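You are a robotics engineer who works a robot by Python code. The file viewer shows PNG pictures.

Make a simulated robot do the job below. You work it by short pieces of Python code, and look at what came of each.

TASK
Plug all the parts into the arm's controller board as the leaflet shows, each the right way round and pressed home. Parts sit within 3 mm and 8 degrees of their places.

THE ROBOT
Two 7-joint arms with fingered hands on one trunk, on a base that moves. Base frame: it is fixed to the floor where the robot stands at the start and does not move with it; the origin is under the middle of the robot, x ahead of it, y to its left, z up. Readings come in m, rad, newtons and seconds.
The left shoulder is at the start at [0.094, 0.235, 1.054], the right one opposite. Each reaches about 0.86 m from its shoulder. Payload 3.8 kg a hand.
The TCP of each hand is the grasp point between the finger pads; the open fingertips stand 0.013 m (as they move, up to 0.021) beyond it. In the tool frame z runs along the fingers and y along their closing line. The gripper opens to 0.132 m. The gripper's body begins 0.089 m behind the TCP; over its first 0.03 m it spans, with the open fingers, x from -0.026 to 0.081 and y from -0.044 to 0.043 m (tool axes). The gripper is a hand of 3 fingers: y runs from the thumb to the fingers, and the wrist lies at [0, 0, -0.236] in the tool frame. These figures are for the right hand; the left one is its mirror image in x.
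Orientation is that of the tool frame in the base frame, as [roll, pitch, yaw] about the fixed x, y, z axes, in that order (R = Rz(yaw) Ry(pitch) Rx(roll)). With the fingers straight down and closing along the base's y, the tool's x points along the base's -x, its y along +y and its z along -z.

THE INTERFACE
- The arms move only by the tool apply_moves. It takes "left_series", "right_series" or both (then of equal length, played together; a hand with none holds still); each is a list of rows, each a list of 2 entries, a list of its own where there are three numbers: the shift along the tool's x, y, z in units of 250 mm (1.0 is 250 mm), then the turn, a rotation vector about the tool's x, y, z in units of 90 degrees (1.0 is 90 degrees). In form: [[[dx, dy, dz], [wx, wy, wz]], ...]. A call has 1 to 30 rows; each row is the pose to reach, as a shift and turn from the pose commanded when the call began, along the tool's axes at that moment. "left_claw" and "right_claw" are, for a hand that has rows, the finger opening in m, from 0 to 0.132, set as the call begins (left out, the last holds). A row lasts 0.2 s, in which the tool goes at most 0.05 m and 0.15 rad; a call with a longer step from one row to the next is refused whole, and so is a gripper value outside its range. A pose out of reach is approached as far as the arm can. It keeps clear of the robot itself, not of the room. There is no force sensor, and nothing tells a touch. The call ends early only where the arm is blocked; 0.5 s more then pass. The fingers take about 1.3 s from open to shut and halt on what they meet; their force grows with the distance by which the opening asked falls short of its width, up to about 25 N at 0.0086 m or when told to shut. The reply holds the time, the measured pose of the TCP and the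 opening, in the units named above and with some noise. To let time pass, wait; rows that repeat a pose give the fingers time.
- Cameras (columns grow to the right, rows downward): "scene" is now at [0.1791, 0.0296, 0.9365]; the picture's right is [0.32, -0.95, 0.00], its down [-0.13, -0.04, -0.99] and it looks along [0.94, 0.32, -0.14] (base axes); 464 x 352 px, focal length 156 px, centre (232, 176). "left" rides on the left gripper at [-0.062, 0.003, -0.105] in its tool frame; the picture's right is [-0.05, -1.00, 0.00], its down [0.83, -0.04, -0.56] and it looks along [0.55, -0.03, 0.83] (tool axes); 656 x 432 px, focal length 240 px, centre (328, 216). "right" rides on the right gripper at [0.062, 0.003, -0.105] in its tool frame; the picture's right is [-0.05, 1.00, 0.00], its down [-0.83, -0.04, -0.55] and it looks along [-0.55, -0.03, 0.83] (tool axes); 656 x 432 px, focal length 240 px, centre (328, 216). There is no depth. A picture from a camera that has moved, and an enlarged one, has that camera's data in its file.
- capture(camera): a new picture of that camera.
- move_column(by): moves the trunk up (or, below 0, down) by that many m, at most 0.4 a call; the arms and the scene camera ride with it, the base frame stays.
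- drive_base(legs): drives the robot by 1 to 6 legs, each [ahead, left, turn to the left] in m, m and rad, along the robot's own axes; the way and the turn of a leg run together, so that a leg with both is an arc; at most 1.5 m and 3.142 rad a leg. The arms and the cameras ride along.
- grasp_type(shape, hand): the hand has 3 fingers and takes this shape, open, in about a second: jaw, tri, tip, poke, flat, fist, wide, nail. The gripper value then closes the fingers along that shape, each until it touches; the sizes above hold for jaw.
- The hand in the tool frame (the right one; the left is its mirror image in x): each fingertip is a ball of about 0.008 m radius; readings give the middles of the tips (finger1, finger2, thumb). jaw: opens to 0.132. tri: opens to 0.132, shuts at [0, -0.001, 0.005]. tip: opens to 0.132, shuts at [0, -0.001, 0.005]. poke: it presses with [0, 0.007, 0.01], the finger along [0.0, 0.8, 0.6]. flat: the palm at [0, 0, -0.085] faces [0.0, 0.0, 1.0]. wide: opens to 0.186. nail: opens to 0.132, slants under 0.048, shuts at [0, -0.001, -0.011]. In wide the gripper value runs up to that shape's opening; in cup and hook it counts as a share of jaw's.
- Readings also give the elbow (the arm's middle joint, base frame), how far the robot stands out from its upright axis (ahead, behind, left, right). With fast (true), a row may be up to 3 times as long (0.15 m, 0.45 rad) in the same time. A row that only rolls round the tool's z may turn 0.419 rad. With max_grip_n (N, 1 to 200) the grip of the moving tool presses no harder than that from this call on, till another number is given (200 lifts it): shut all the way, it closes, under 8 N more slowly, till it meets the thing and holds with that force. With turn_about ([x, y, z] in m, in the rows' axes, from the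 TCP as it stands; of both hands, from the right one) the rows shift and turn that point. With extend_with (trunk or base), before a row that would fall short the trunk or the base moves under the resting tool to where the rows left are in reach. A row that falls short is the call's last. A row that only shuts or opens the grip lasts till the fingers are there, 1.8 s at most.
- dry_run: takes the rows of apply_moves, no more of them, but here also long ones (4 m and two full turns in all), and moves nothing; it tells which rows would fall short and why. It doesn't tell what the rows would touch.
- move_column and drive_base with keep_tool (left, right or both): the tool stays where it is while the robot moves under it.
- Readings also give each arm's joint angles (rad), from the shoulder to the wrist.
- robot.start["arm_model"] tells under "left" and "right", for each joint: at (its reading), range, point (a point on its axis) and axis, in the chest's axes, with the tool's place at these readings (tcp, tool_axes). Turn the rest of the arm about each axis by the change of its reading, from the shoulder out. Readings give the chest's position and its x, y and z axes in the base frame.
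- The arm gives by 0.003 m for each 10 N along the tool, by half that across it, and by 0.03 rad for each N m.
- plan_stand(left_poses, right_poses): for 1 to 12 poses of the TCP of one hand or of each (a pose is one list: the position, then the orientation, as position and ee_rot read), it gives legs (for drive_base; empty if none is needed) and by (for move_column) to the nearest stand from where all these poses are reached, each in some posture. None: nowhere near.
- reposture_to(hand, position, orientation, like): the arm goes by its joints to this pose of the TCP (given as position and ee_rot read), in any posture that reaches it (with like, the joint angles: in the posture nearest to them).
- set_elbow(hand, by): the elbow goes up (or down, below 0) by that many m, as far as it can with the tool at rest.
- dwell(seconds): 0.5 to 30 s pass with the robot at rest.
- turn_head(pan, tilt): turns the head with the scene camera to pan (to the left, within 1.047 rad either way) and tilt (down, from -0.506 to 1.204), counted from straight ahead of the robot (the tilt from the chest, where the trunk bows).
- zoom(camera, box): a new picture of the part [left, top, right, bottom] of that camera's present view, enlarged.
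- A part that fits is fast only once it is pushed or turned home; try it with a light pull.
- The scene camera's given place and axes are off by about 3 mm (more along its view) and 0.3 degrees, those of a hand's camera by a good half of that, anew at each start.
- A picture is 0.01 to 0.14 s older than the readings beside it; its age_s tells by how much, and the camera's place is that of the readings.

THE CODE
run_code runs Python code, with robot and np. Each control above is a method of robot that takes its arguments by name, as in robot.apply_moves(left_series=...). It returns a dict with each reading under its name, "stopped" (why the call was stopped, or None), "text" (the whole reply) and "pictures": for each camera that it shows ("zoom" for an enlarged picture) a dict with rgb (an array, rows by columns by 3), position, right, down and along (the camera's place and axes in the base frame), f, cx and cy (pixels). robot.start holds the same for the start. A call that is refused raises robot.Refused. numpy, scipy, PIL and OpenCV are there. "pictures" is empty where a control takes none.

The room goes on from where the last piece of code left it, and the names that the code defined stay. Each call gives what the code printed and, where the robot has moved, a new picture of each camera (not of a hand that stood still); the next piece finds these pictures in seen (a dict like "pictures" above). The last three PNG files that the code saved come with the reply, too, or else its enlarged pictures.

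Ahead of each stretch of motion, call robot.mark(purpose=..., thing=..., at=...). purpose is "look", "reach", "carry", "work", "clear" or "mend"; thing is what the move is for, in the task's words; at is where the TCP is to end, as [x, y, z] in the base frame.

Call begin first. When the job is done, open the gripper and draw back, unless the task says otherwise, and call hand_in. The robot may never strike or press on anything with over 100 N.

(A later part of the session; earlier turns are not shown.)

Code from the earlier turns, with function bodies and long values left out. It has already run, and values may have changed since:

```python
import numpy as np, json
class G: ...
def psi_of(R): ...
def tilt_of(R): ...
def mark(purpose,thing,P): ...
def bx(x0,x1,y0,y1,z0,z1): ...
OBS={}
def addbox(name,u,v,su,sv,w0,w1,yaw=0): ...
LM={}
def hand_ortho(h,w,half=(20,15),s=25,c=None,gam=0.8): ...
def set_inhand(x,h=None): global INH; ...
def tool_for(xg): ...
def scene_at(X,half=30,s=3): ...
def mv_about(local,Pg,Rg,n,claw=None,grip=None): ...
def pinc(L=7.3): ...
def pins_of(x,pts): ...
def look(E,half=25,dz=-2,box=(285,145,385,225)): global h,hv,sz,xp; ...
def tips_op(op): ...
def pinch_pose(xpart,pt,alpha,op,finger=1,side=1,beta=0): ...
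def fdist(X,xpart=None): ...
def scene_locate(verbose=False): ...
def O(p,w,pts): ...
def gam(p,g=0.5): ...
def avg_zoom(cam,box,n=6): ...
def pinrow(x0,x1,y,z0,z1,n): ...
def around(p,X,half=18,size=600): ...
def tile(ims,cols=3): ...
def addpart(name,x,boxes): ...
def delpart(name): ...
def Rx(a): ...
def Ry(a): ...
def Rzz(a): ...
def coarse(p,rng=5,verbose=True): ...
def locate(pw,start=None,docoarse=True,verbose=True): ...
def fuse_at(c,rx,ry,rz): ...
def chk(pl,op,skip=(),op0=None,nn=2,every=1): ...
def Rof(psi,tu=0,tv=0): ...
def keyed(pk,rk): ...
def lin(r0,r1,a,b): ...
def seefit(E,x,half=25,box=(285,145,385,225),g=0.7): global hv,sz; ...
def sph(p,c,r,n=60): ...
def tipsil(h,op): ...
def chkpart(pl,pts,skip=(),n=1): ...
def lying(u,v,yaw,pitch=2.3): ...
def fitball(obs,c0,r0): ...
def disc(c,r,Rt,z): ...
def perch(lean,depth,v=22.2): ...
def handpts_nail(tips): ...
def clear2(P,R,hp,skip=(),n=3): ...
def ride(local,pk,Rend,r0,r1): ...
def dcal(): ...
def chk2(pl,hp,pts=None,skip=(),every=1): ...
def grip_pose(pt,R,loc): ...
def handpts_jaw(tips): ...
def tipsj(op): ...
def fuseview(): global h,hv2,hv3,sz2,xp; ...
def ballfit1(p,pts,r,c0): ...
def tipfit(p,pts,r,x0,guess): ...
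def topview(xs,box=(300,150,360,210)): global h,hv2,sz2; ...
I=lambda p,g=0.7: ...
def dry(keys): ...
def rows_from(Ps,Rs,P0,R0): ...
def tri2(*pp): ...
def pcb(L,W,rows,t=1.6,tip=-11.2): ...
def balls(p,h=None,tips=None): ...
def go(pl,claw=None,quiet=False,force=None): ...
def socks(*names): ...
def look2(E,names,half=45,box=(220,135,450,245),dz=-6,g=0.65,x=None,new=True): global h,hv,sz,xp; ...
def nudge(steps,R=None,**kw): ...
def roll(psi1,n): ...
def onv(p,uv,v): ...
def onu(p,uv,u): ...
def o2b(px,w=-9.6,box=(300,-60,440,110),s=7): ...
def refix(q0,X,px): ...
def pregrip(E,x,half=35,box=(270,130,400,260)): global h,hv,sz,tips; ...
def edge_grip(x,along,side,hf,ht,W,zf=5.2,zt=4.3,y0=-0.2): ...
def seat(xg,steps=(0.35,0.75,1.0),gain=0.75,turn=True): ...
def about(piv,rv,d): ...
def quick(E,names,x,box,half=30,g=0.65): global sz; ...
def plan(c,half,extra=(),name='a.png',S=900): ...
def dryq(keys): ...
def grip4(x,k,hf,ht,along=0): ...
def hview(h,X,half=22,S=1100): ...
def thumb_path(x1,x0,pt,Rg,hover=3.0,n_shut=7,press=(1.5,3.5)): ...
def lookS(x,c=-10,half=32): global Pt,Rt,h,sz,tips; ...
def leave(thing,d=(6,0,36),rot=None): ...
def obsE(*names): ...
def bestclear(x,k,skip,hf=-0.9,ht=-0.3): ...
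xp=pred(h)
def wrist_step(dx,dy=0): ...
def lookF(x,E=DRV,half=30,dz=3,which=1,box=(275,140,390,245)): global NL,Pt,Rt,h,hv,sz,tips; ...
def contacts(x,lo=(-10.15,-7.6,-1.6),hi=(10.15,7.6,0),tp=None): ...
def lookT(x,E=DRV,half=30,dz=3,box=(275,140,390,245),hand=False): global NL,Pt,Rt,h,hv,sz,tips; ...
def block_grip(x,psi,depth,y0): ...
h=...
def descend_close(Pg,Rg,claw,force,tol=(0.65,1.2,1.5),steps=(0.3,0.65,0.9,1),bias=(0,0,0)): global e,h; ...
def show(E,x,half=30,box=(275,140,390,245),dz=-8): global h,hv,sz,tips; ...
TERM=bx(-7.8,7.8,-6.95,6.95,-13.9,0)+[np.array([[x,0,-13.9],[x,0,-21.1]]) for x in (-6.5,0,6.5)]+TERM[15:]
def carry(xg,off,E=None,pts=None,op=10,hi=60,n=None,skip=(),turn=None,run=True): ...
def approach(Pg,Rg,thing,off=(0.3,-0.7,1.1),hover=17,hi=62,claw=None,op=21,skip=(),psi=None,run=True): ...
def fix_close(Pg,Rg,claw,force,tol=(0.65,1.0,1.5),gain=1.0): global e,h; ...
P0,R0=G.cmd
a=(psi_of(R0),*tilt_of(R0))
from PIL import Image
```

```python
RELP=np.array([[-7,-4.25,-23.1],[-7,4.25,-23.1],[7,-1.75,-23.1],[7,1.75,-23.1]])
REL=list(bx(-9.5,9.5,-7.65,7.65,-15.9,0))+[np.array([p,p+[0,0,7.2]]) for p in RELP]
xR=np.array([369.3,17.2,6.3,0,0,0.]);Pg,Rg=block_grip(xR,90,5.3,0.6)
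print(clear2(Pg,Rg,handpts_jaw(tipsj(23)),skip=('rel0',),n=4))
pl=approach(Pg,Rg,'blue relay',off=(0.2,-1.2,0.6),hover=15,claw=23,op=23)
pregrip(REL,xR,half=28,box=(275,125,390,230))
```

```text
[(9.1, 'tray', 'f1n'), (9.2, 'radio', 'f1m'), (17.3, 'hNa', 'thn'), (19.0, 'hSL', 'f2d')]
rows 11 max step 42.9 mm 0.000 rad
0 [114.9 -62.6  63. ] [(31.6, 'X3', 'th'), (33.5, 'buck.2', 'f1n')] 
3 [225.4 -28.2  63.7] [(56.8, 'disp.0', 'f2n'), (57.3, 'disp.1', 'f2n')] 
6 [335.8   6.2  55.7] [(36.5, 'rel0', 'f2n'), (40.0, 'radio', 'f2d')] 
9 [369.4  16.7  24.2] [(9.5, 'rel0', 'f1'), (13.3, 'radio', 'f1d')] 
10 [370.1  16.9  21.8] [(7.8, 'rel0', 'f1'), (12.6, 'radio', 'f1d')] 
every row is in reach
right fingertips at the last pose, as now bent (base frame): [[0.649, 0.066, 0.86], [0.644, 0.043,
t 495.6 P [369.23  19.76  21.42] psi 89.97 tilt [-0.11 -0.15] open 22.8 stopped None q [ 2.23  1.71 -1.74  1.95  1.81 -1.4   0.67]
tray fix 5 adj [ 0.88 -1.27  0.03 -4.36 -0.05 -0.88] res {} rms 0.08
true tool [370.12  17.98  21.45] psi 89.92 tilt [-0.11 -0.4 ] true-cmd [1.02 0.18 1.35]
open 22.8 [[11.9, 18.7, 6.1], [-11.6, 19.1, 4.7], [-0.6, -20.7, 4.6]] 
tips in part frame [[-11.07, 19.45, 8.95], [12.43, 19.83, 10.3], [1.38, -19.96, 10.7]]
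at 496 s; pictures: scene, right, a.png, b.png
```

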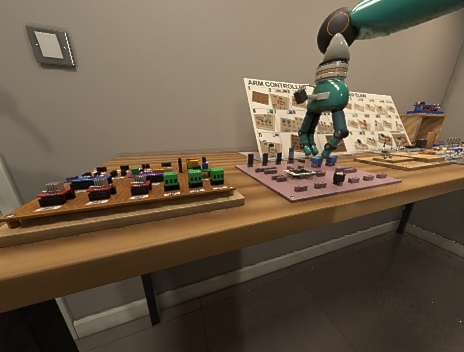

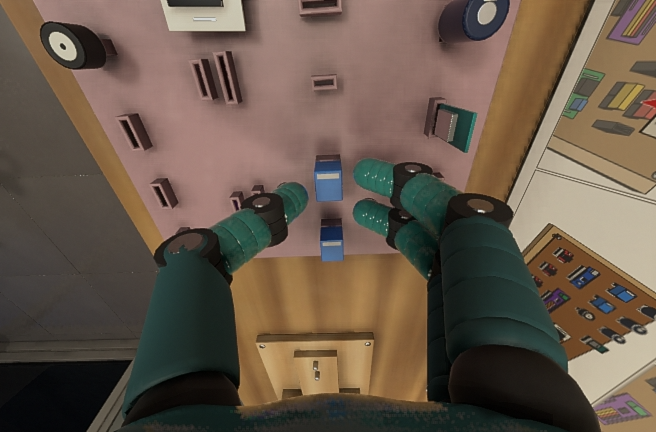

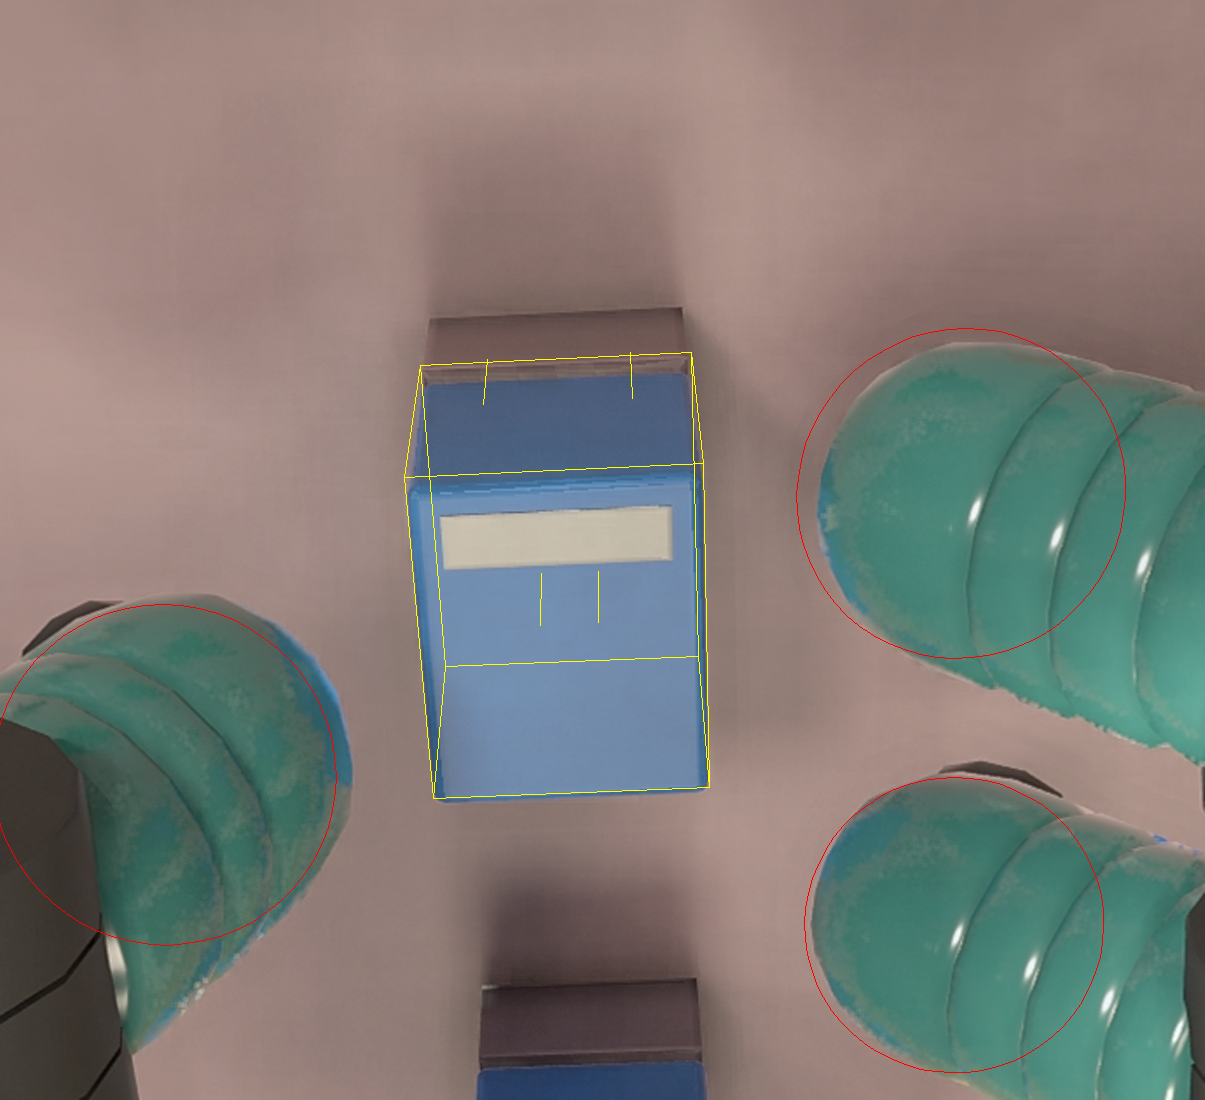

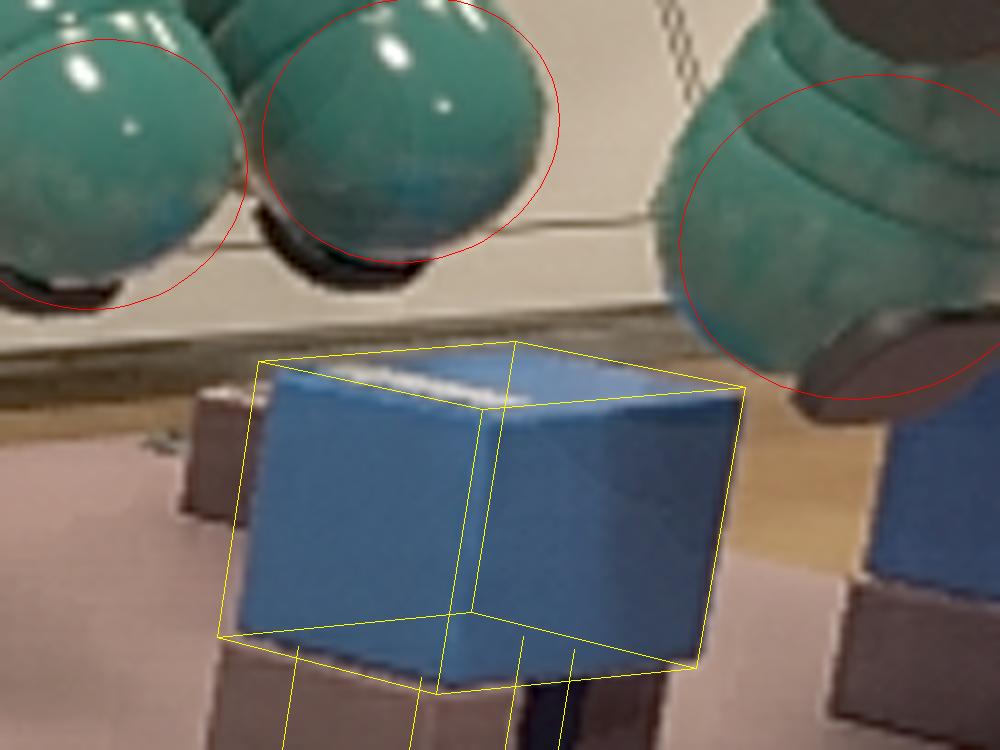

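```python
RELP=np.array([[-7,-4.25,-22.7],[-7,4.25,-22.7],[7,-1.75,-22.7],[7,1.75,-22.7]])
REL=list(bx(-9.4,9.4,-7.5,7.5,-15.5,0))+[np.array([p,p+[0,0,7.2]]) for p in RELP]
xR=np.array([370.0,17.2,5.95,0,0,0.]);Pg,Rg=block_grip(xR,90,5.2,0.6)
LM.pop('rel0',None);OBS.pop('rel0',None)
ok=descend_close(Pg,Rg,5,7,tol=(0.8,1.2,1.5),bias=(0.3,-0.1,0));print(ok)
pregrip(REL,xR,half=28,box=(275,140,390,245))
```

```text
move [  0.18  -1.48 -16.  ]
t 496.7 P [369.79  17.12   4.82] psi 90.03 tilt [0.11 0.26] open 22.8 stopped None q [ 2.19  1.71 -1.74  1.97  1.78 -1.35  0.68]
tray fix 4 adj [ 0.56 -0.97 -0.06 -4.76  0.75 -1.8 ] res {} rms 0.10
true tool [370.27  15.54   4.72] psi 89.92 tilt [ 0.07 -0.01] true-cmd [ 0.99 -0.79  0.62]
err in tool axes [-0.27 -1.06  0.73]
t 498.3 P [369.92  17.55   4.92] psi 90.03 tilt [0.11 0.26] open 12.1 stopped None q [ 2.19  1.71 -1.74  1.97  1.78 -1.35  0.68]
True
tray fix 4 adj [ 0.55 -1.09 -0.07 -3.95  0.66 -2.03] res {} rms 0.10
true tool [370.4   15.91   4.81] psi 89.91 tilt [0.08 0.04] true-cmd [ 1.11 -0.41  0.71]
open 12.1 [[12.4, 13.7, 5.2], [-12.3, 13.8, 5.8], [0.3, -13.7, 4.2]] 
tips in part frame [[-11.98, 12.44, -6.35], [12.73, 12.5, -6.92], [0.08, -14.98, -5.35]]
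at 498 s; pictures: scene, right, a.png, b.png
```

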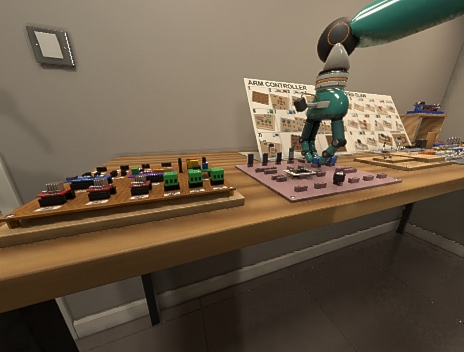

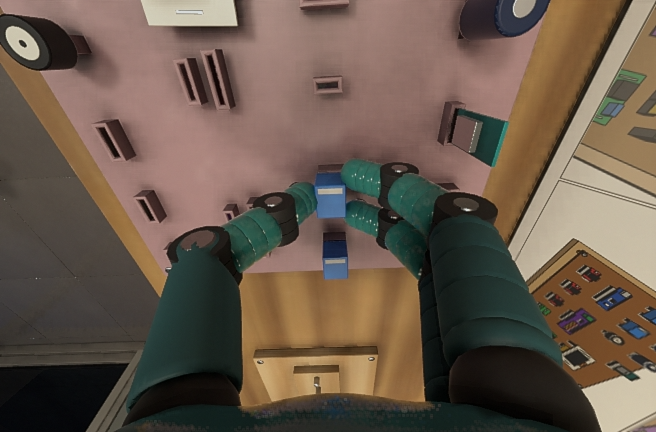

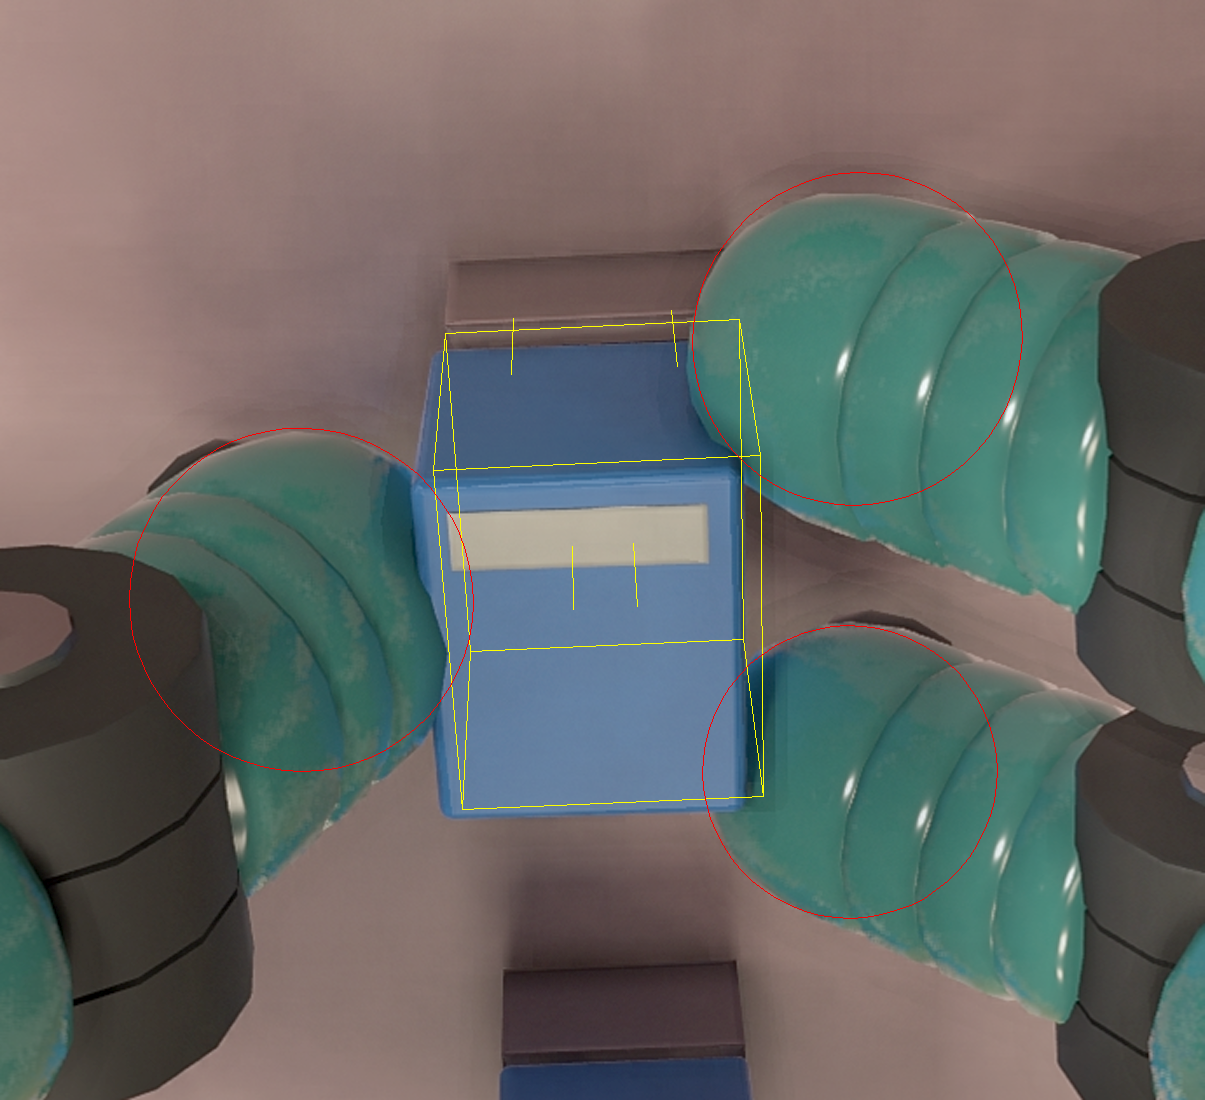

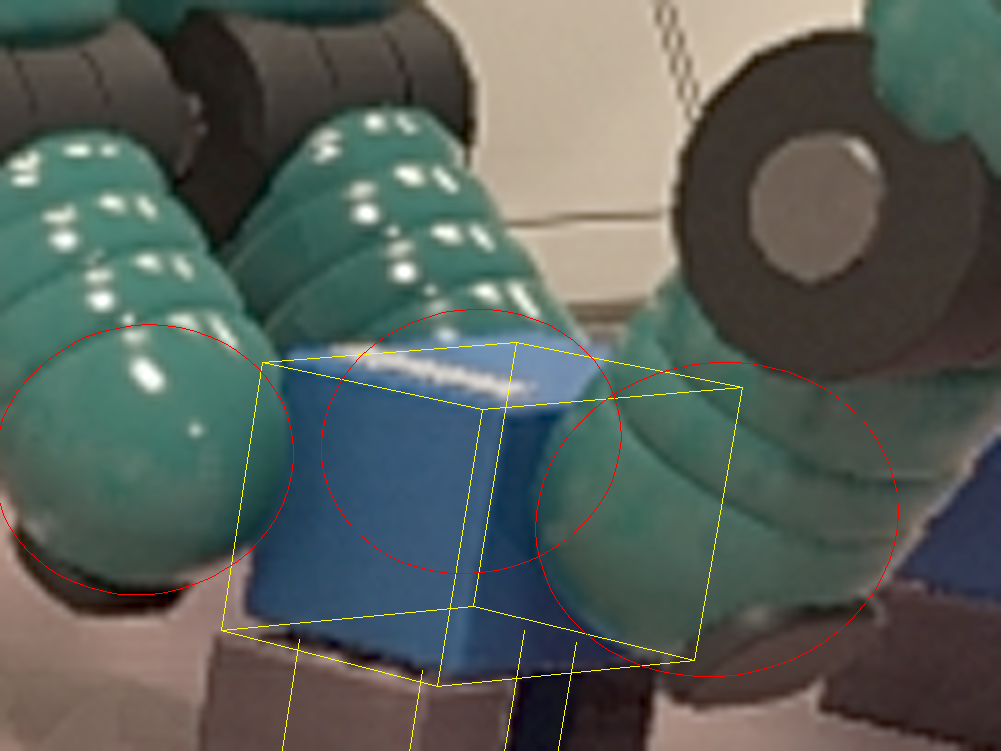

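```python
set_inhand([370.2,16.3,6.75,1.0,0,-0.3],h)
mark('carry','blue relay',[-88,27.5,31])
nudge([(0,0.3,2),(0,0.5,6),(0,0.5,11),(0,0.5,15)])
x=show(REL,None,half=28)
```

```text
in hand [ 0.19  0.39 -1.94]
t 499.4 P [369.    17.59  19.92] psi 90.03 tilt [0.11 0.26] open 12.1 stopped None q [ 2.21  1.71 -1.72  1.97  1.79 -1.39  0.68]
tray fix 4 adj [ 0.52 -1.08 -0.53 -2.99  0.72 -1.38] res {} rms 0.09
true tool [369.45  16.11  19.35] psi 89.95 tilt [0.07 0.09] true-cmd [ 0.16 -0.71  0.25]
open 12.1 [[12.4, 13.7, 5.2], [-12.3, 13.8, 5.8], [0.3, -13.7, 4.2]]
drawn at [369.25  16.5   21.29   1.06   0.    -0.26]
at 499 s; pictures: scene, right, a.png, b.png
```

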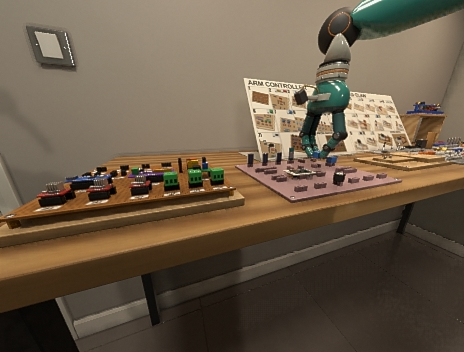

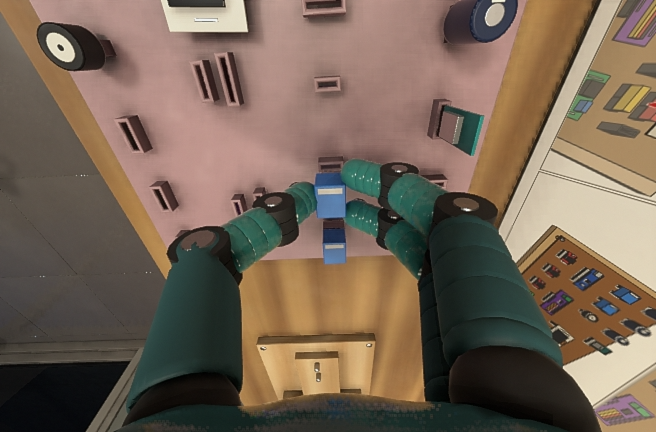

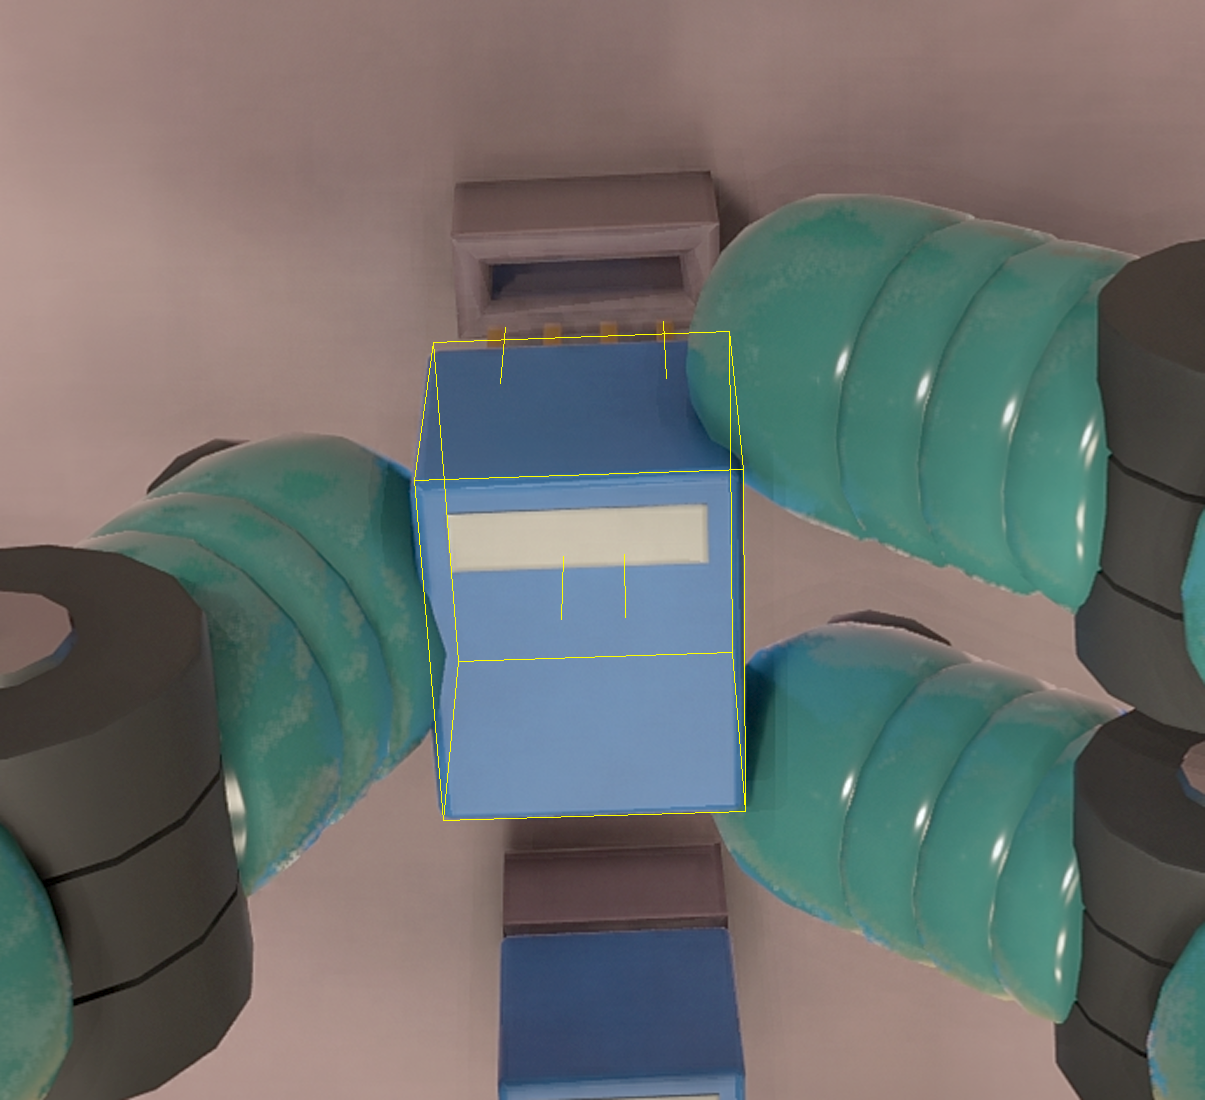

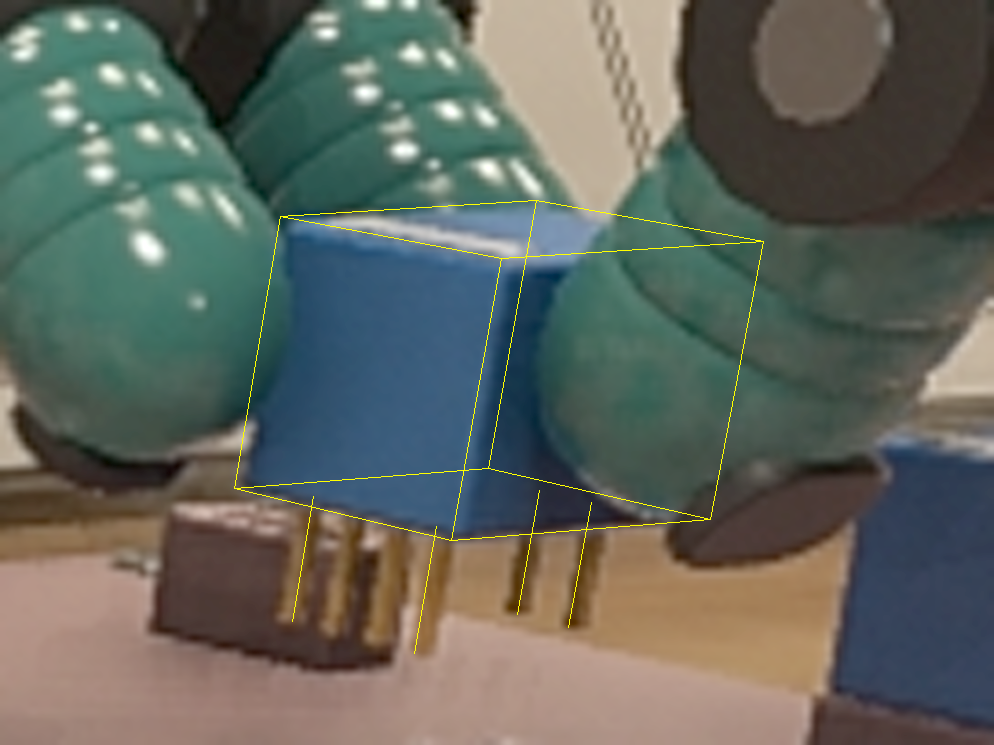

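```python
RELP=np.array([[-7,-4.5,-22.7],[-7,4.5,-22.7],[7,-2,-22.7],[7,2,-22.7]])
REL=list(bx(-9.4,9.4,-7.5,7.5,-15.3,0))+[np.array([p,p+[0,0,7.4]]) for p in RELP]
set_inhand(x+[0,0,0,-0.5,0,0],h)
addbox('hR0',370,17.2,20,15,-18.2,-9.6)
xg=np.array([-87.97,28.05,35.7,0,0,0.]);Pg,Rg=tool_for(xg)
for dz in (12,15): print(clear2(Pg-[0,1,dz],Rg,handpts_jaw(tipsj(12)),n=4))
pl=carry(xg,[0.4,-0.9,2.5],pts=list(RELP),op=12,hi=66)
look2(REL,('sK0a','sK0b'),25,(275,140,390,245),dz=-16)
```

```text
in hand [ 0.19  0.39 -1.94]
[(2.0, 'sK0a', 'f1'), (3.7, 'sK0b', 'f2'), (6.9, 'board', 'f1n'), (9.5, 'sK1a', 'f2')]
[(-0.3, 'sK0a', 'f1'), (1.7, 'sK0b', 'f2'), (3.9, 'board', 'f1n'), (8.3, 'sK1a', 'f2')]
rows 23 max step 38.5 mm 0.001 rad
0 [368.3  16.1  24.9] [(17.1, 'radio', 'f1d'), (20.6, 'hR0', 'f2n')] (13.6, 'hR0')
3 [342.5  16.8  54.4] [(34.4, 'radio', 'f1d'), (48.5, 'cap2', 'f1n')] (44.6, 'hR0')
6 [272.3  18.6  63.6] [(47.9, 'cap1', 'f1n'), (48.4, 'cap2', 'f2n')] (53.0, 'hBa')
9 [164.9  21.4  66.1] [(55.7, 'cap0', 'f2n'), (63.3, 'sdispR', 'f1n')] (63.5, 'h1')
12 [57.1 24.1 65.8] [(27.9, 'sdispL', 'f1n'), (30.6, 'red', 'f2n')] (21.5, 'sdispL')
15 [-44.8  26.7  63.5] [(40.5, 'pur.1', 'thn'), (40.5, 'sK1a', 'f1n')] (34.4, 'sK1a')
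18 [-83.2  27.7  49.4] [(26.8, 'sK0a', 'f1n'), (28.4, 'sK0b', 'f2n')] (20.2, 'sK0a')
21 [-87.9  27.8  33.3] [(11.9, 'sK0a', 'f1n'), (13.5, 'sK0b', 'f2n')] (4.1, 'sK0a')
22 [-88.   27.8  31.5] [(10.5, 'sK0a', 'f1n'), (12.2, 'sK0b', 'f2n')] (2.3, 'sK0a')
every row is in reach
right fingertips at the last pose, as now bent (base frame): [[0.733, 0.516, 0.873], [0.73, 0.492,
t 504.4 P [-87.16  29.89  33.42] psi 89.97 tilt [-0.57 -0.49] open 12.1 stopped None q [ 2.42  0.47 -1.64  1.41  1.98 -1.35  1.38]
board fix nh 2570 dpos [ 0.14 -1.65  0.24] drot [-1.9 -1.  -0.5]
true tool [-86.91  28.02  33.72] psi 89.95 tilt [-0.51 -0.6 ] true-cmd [ 1.26 -0.53  2.46]
tips [[12.4, 13.7, 5.2], [-12.3, 13.8, 5.8], [0.3, -13.7, 4.2]] open 12.1
pred [-87.09  28.43  35.66  -0.14   0.59  -0.27]
at 504 s; pictures: scene, right, a.png, b.png
```

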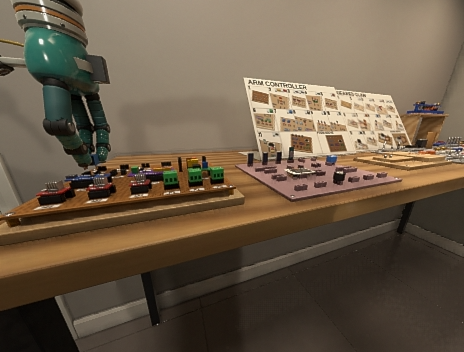

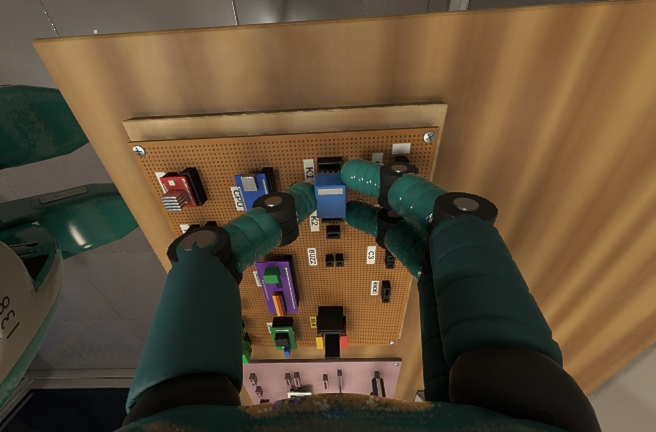

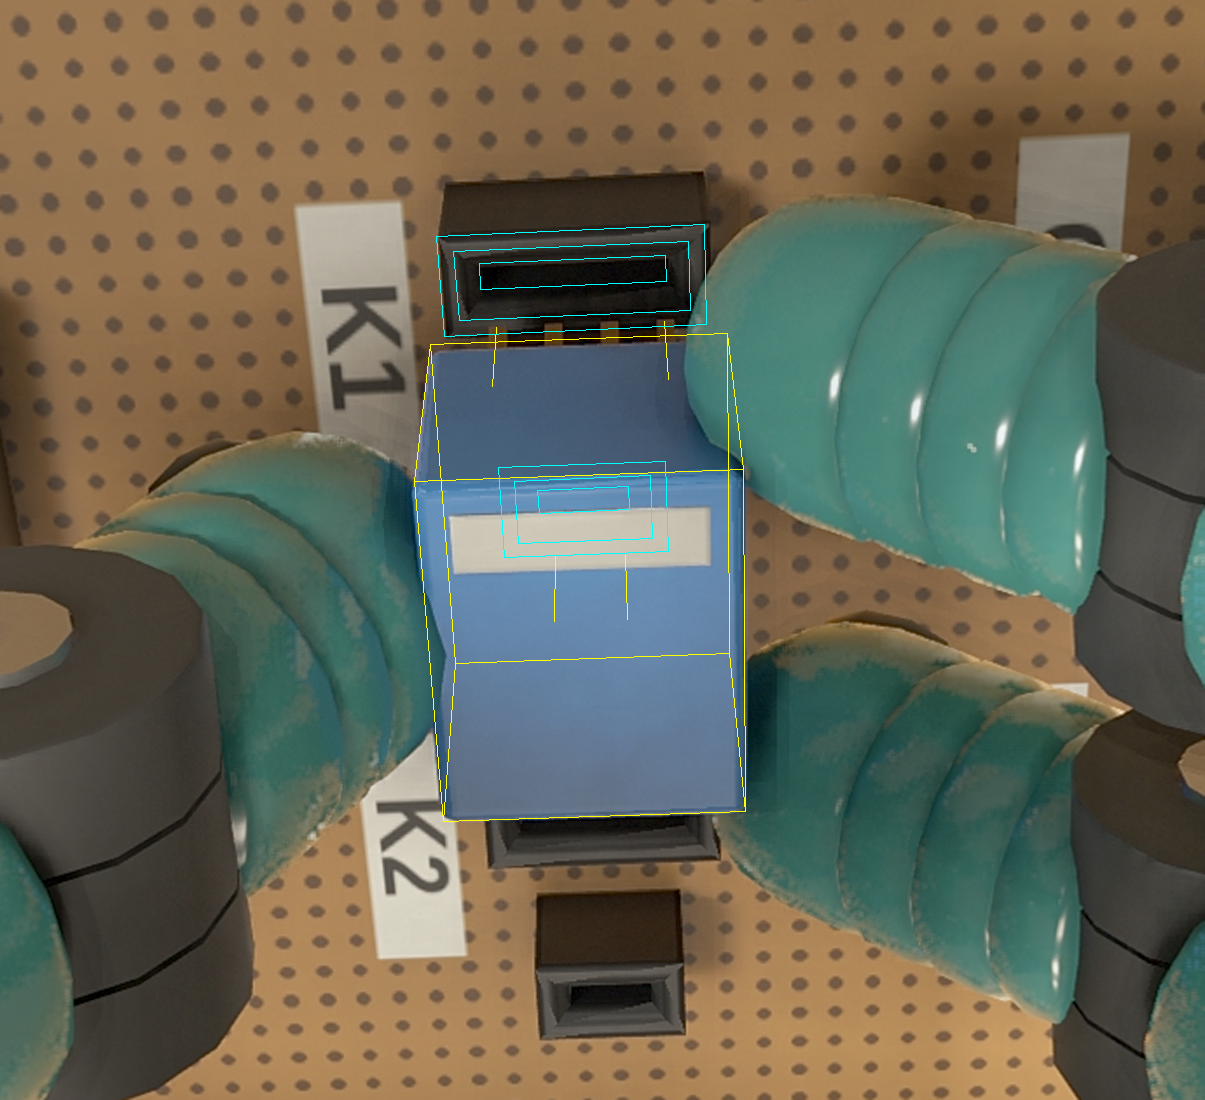

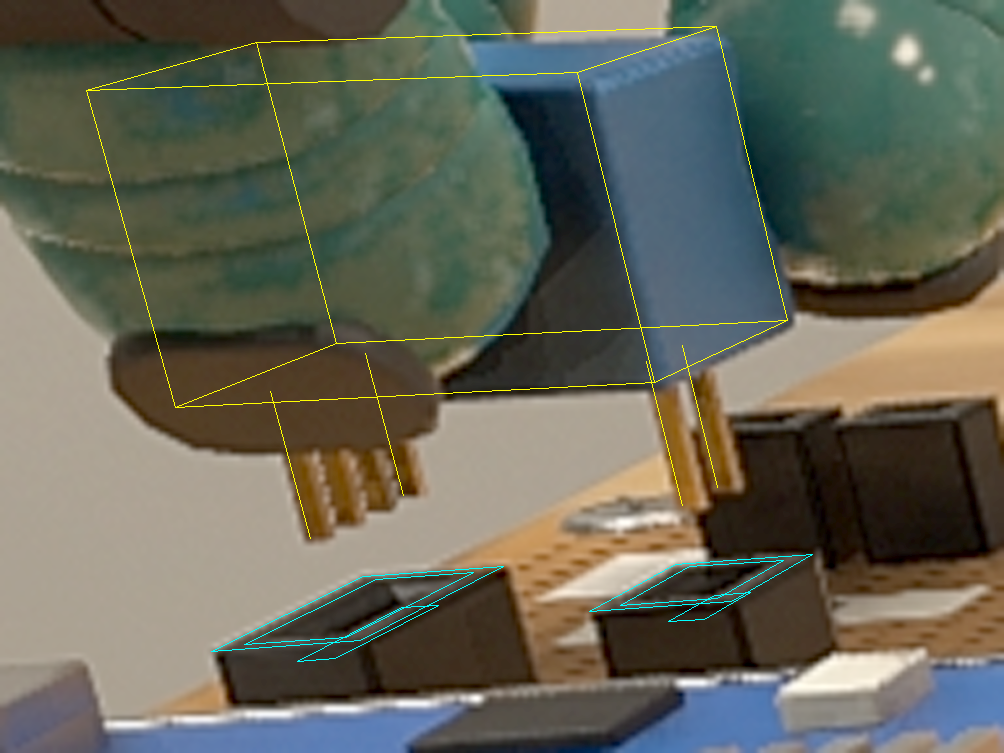

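```python
RELP=np.array([[-7,-4.5,-22.4],[-7,4.5,-22.4],[7,-2,-22.4],[7,2,-22.4]])
REL=list(bx(-9.4,9.4,-7.5,7.5,-15.2,0))+[np.array([p,p+[0,0,7.2]]) for p in RELP]
set_inhand(xp+[0.33,0.03,-0.45,0,0,0],h)
nudge([(-0.85,-0.3,-1.2),(-0.85,-0.3,-3.4),(-0.85,-0.3,-5.1)])
look2(REL,('sK0a','sK0b'),25,(275,140,390,245),dz=-15)
```

```text
in hand [-0.14  0.42 -1.5 ]
t 505.3 P [-89.19  29.34  29.62] psi 89.97 tilt [-0.   -0.66] open 12.1 stopped None q [ 2.41  0.46 -1.65  1.4   1.98 -1.36  1.37]
board fix nh 2568 dpos [ 1.23 -1.35 -0.27] drot [-2.2  0.9  0.5]
true tool [-88.05  27.79  29.3 ] psi 90.00 tilt [-0.05 -0.79] true-cmd [ 0.97 -0.46  3.14]
tips [[12.4, 13.7, 5.2], [-12.5, 13.5, 4.8], [0.3, -13.7, 4.2]] open 12.1
pred [-87.91  28.23  30.79  -0.33   0.12  -0.21]
at 505 s; pictures: scene, right, a.png, b.png
```

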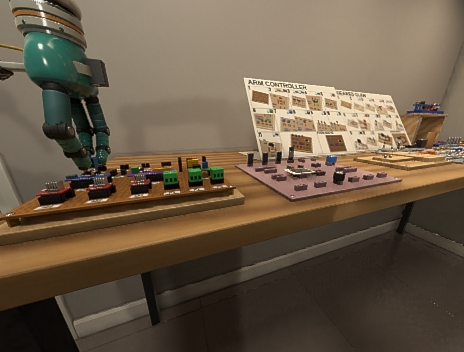

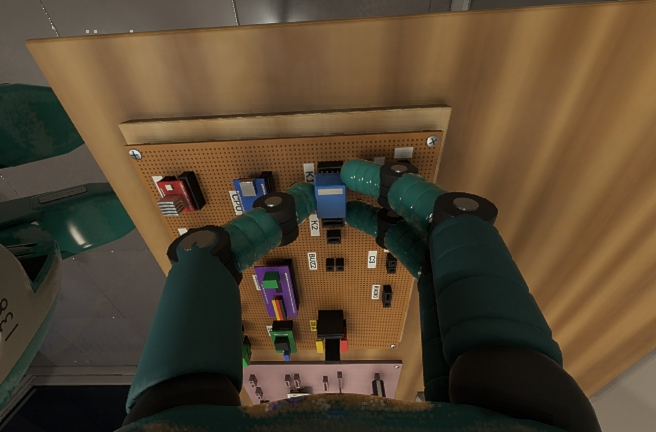

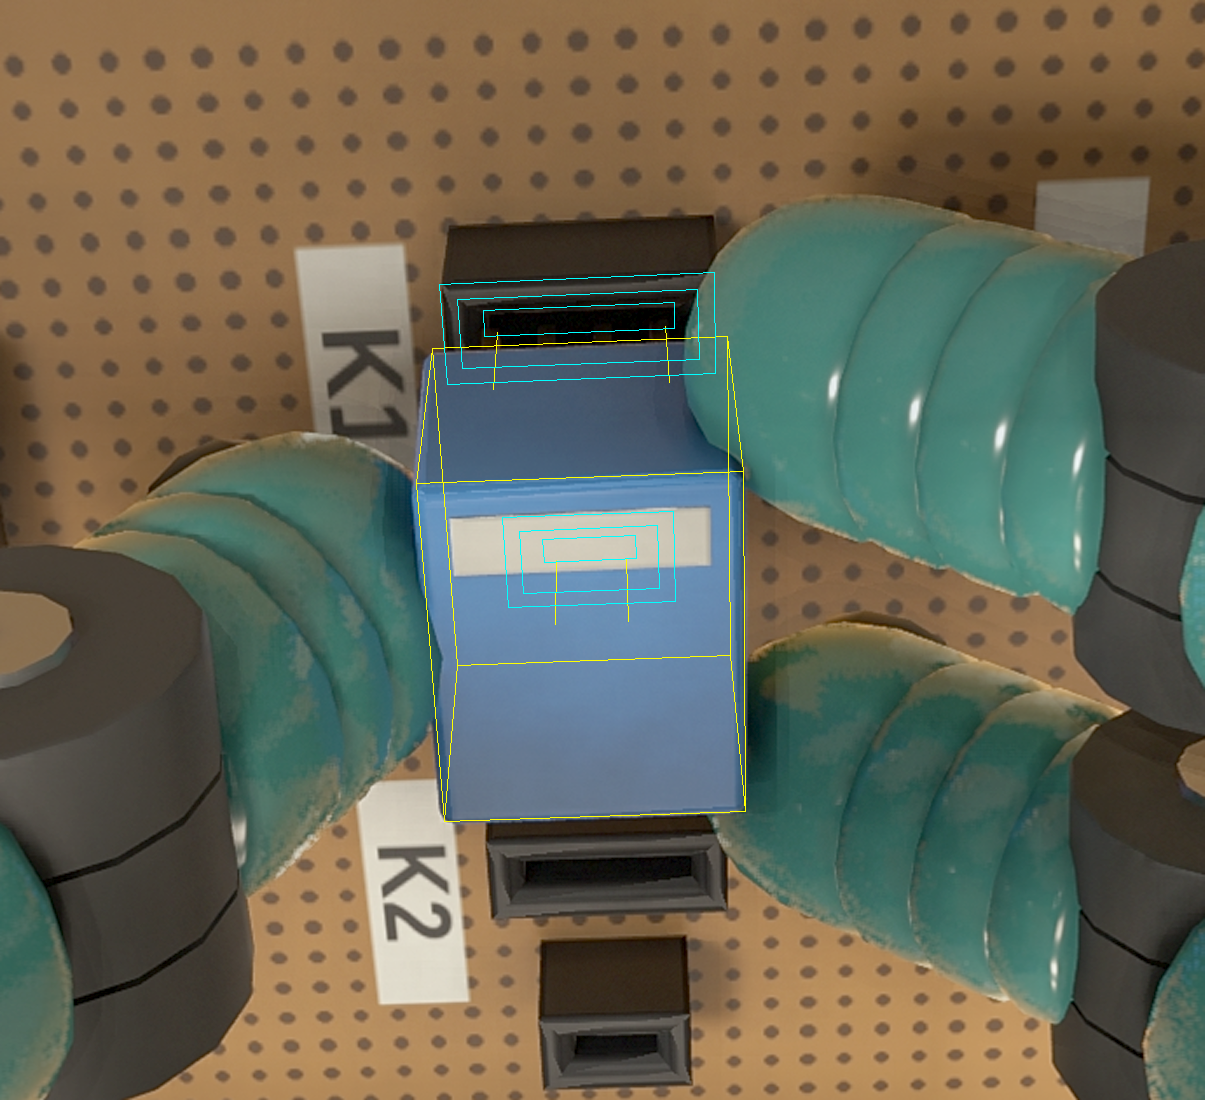

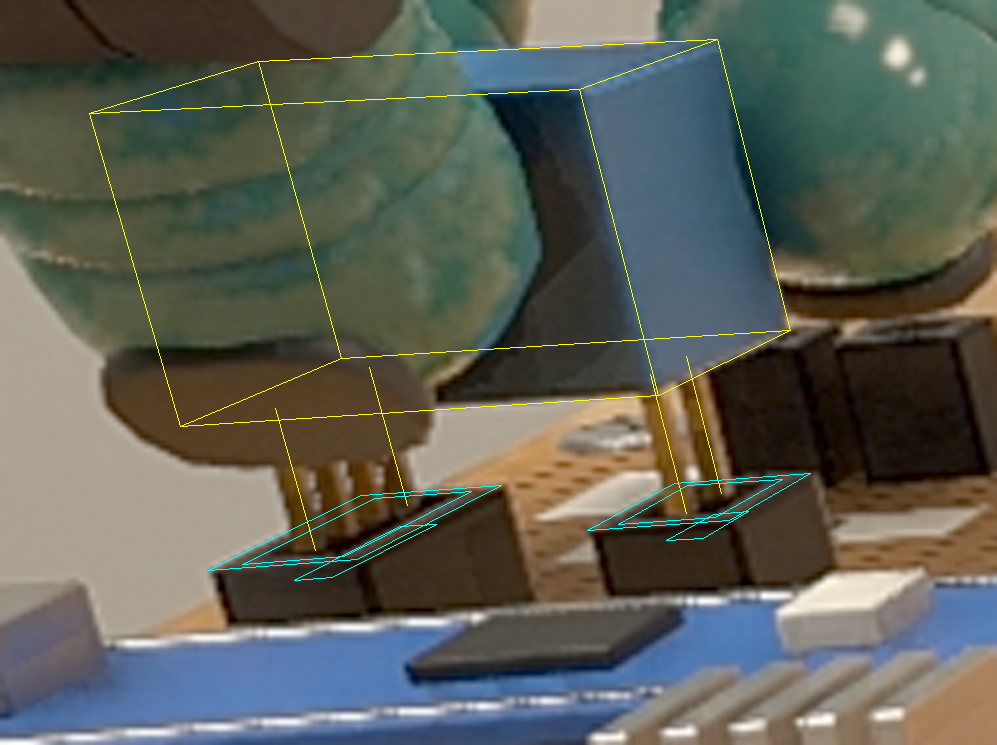

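```python
mark('work','blue relay',G.cmd[0]+[0,0,-6])
nudge([(0.1,-0.2,-0.2),(0.2,-0.5,-0.7),(0.3,-0.8,-1.5),(0.4,-1.2,-3),(0.5,-1.5,-4.8),(0.6,-1.8,-6.8),(0.7,-2.0,-8.5)],claw=0,force=20)
look2(REL,('sK0a','sK0b'),25,(275,140,390,245),dz=-12,x=[-87.97,28.05,27.5,0,0,0])
```

```text
t 507.2 P [-88.53  29.05  24.22] psi 89.80 tilt [-0.34 -0.2 ] open 12.4 stopped None q [ 2.41  0.46 -1.65  1.41  1.97 -1.34  1.39]
board fix nh 2563 dpos [-0.   -1.59  1.45] drot [-2.2 -0.2  0.5]
true tool [-88.51  27.25  25.68] psi 89.82 tilt [-0.33 -0.33] true-cmd [-0.19  1.01  8.02]
tips [[12.4, 13.7, 5.2], [-12.5, 13.5, 4.8], [-0.6, -12.4, 3.6]] open 12.4
pred [-87.97  28.05  27.5    0.     0.     0.  ]
at 507 s; pictures: scene, right, a.png, b.png
```

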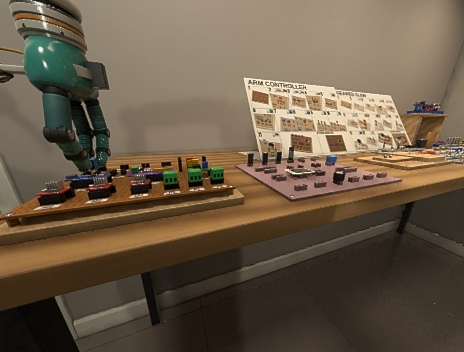

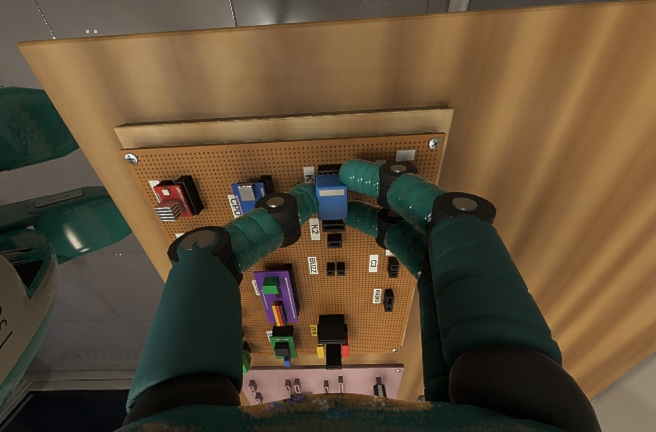

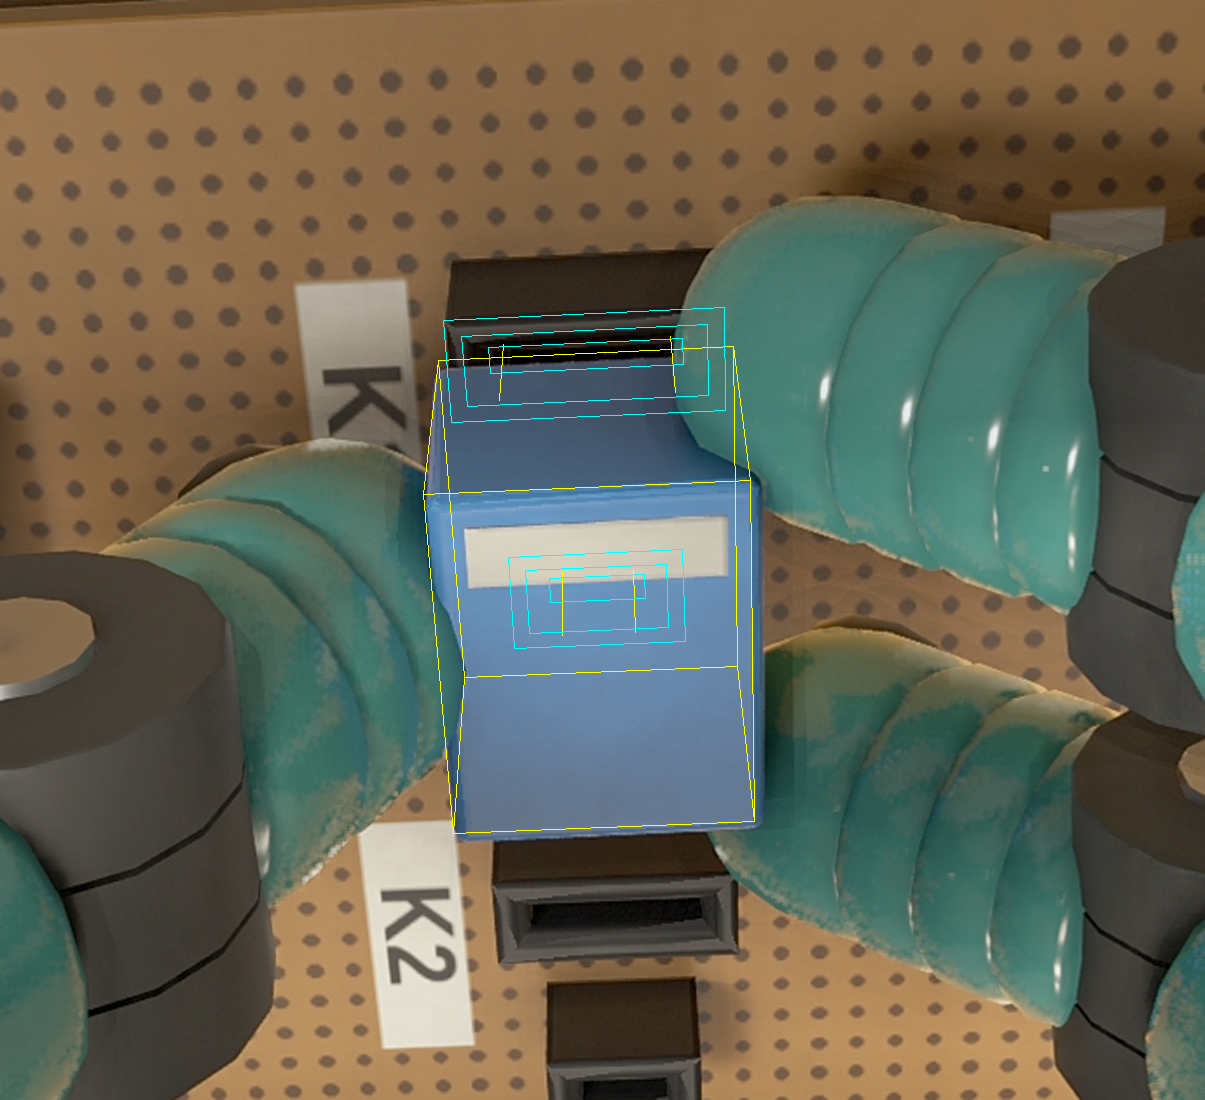

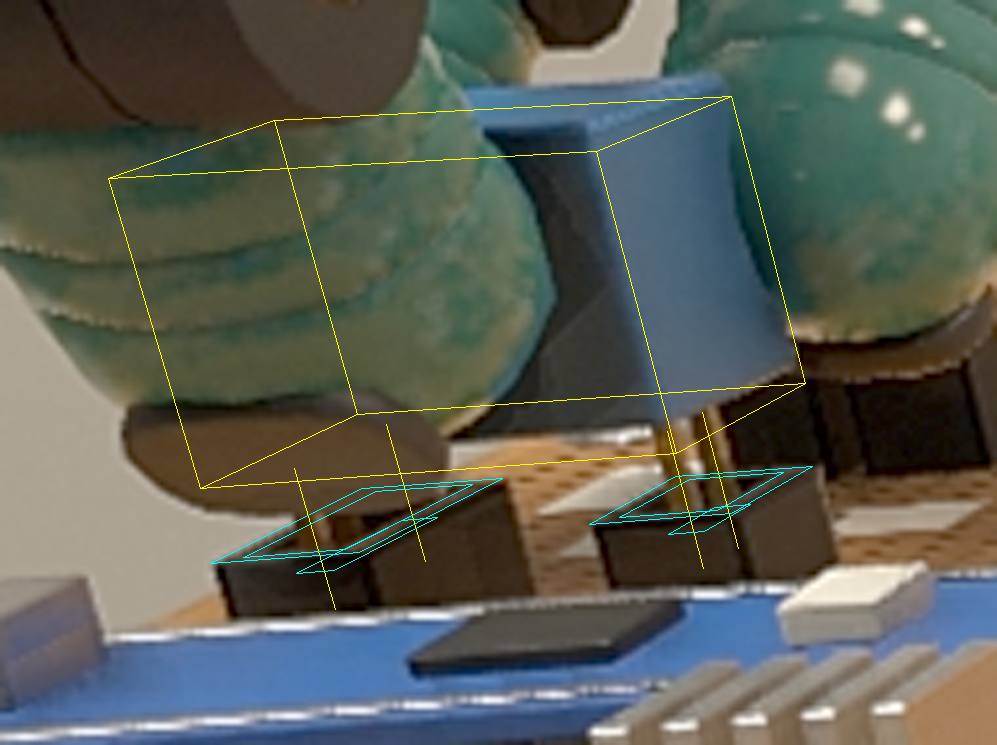

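```python
nudge([(0.1,-0.1,-0.3),(0.2,-0.2,-1.4),(0.3,-0.3,-3),(0.4,-0.4,-4.8),(0.5,-0.5,-6.5)],claw=0,force=200)
look2(REL,('sK0a','sK0b'),25,(275,140,390,245),dz=-10,x=[-87.97,28.05,23.7,0,0,0])
```

```text
t 508.4 P [-88.85  29.09  20.02] psi 89.74 tilt [-0.46 -0.26] open 13.0 stopped None q [ 2.4   0.46 -1.65  1.42  1.96 -1.34  1.39]
board fix nh 2519 dpos [ 0.37 -1.94  0.67] drot [-0.4 -1.3  1.6]
true tool [-88.33  27.2   20.77] psi 89.83 tilt [-0.39 -0.28] true-cmd [-0.51  1.46  9.61]
tips [[11.6, 13.0, 5.0], [-11.6, 13.0, 4.3], [-0.6, -12.4, 3.6]] open 13.0
pred [-87.97  28.05  23.7    0.     0.     0.  ]
at 508 s; pictures: scene, right, a.png, b.png
```

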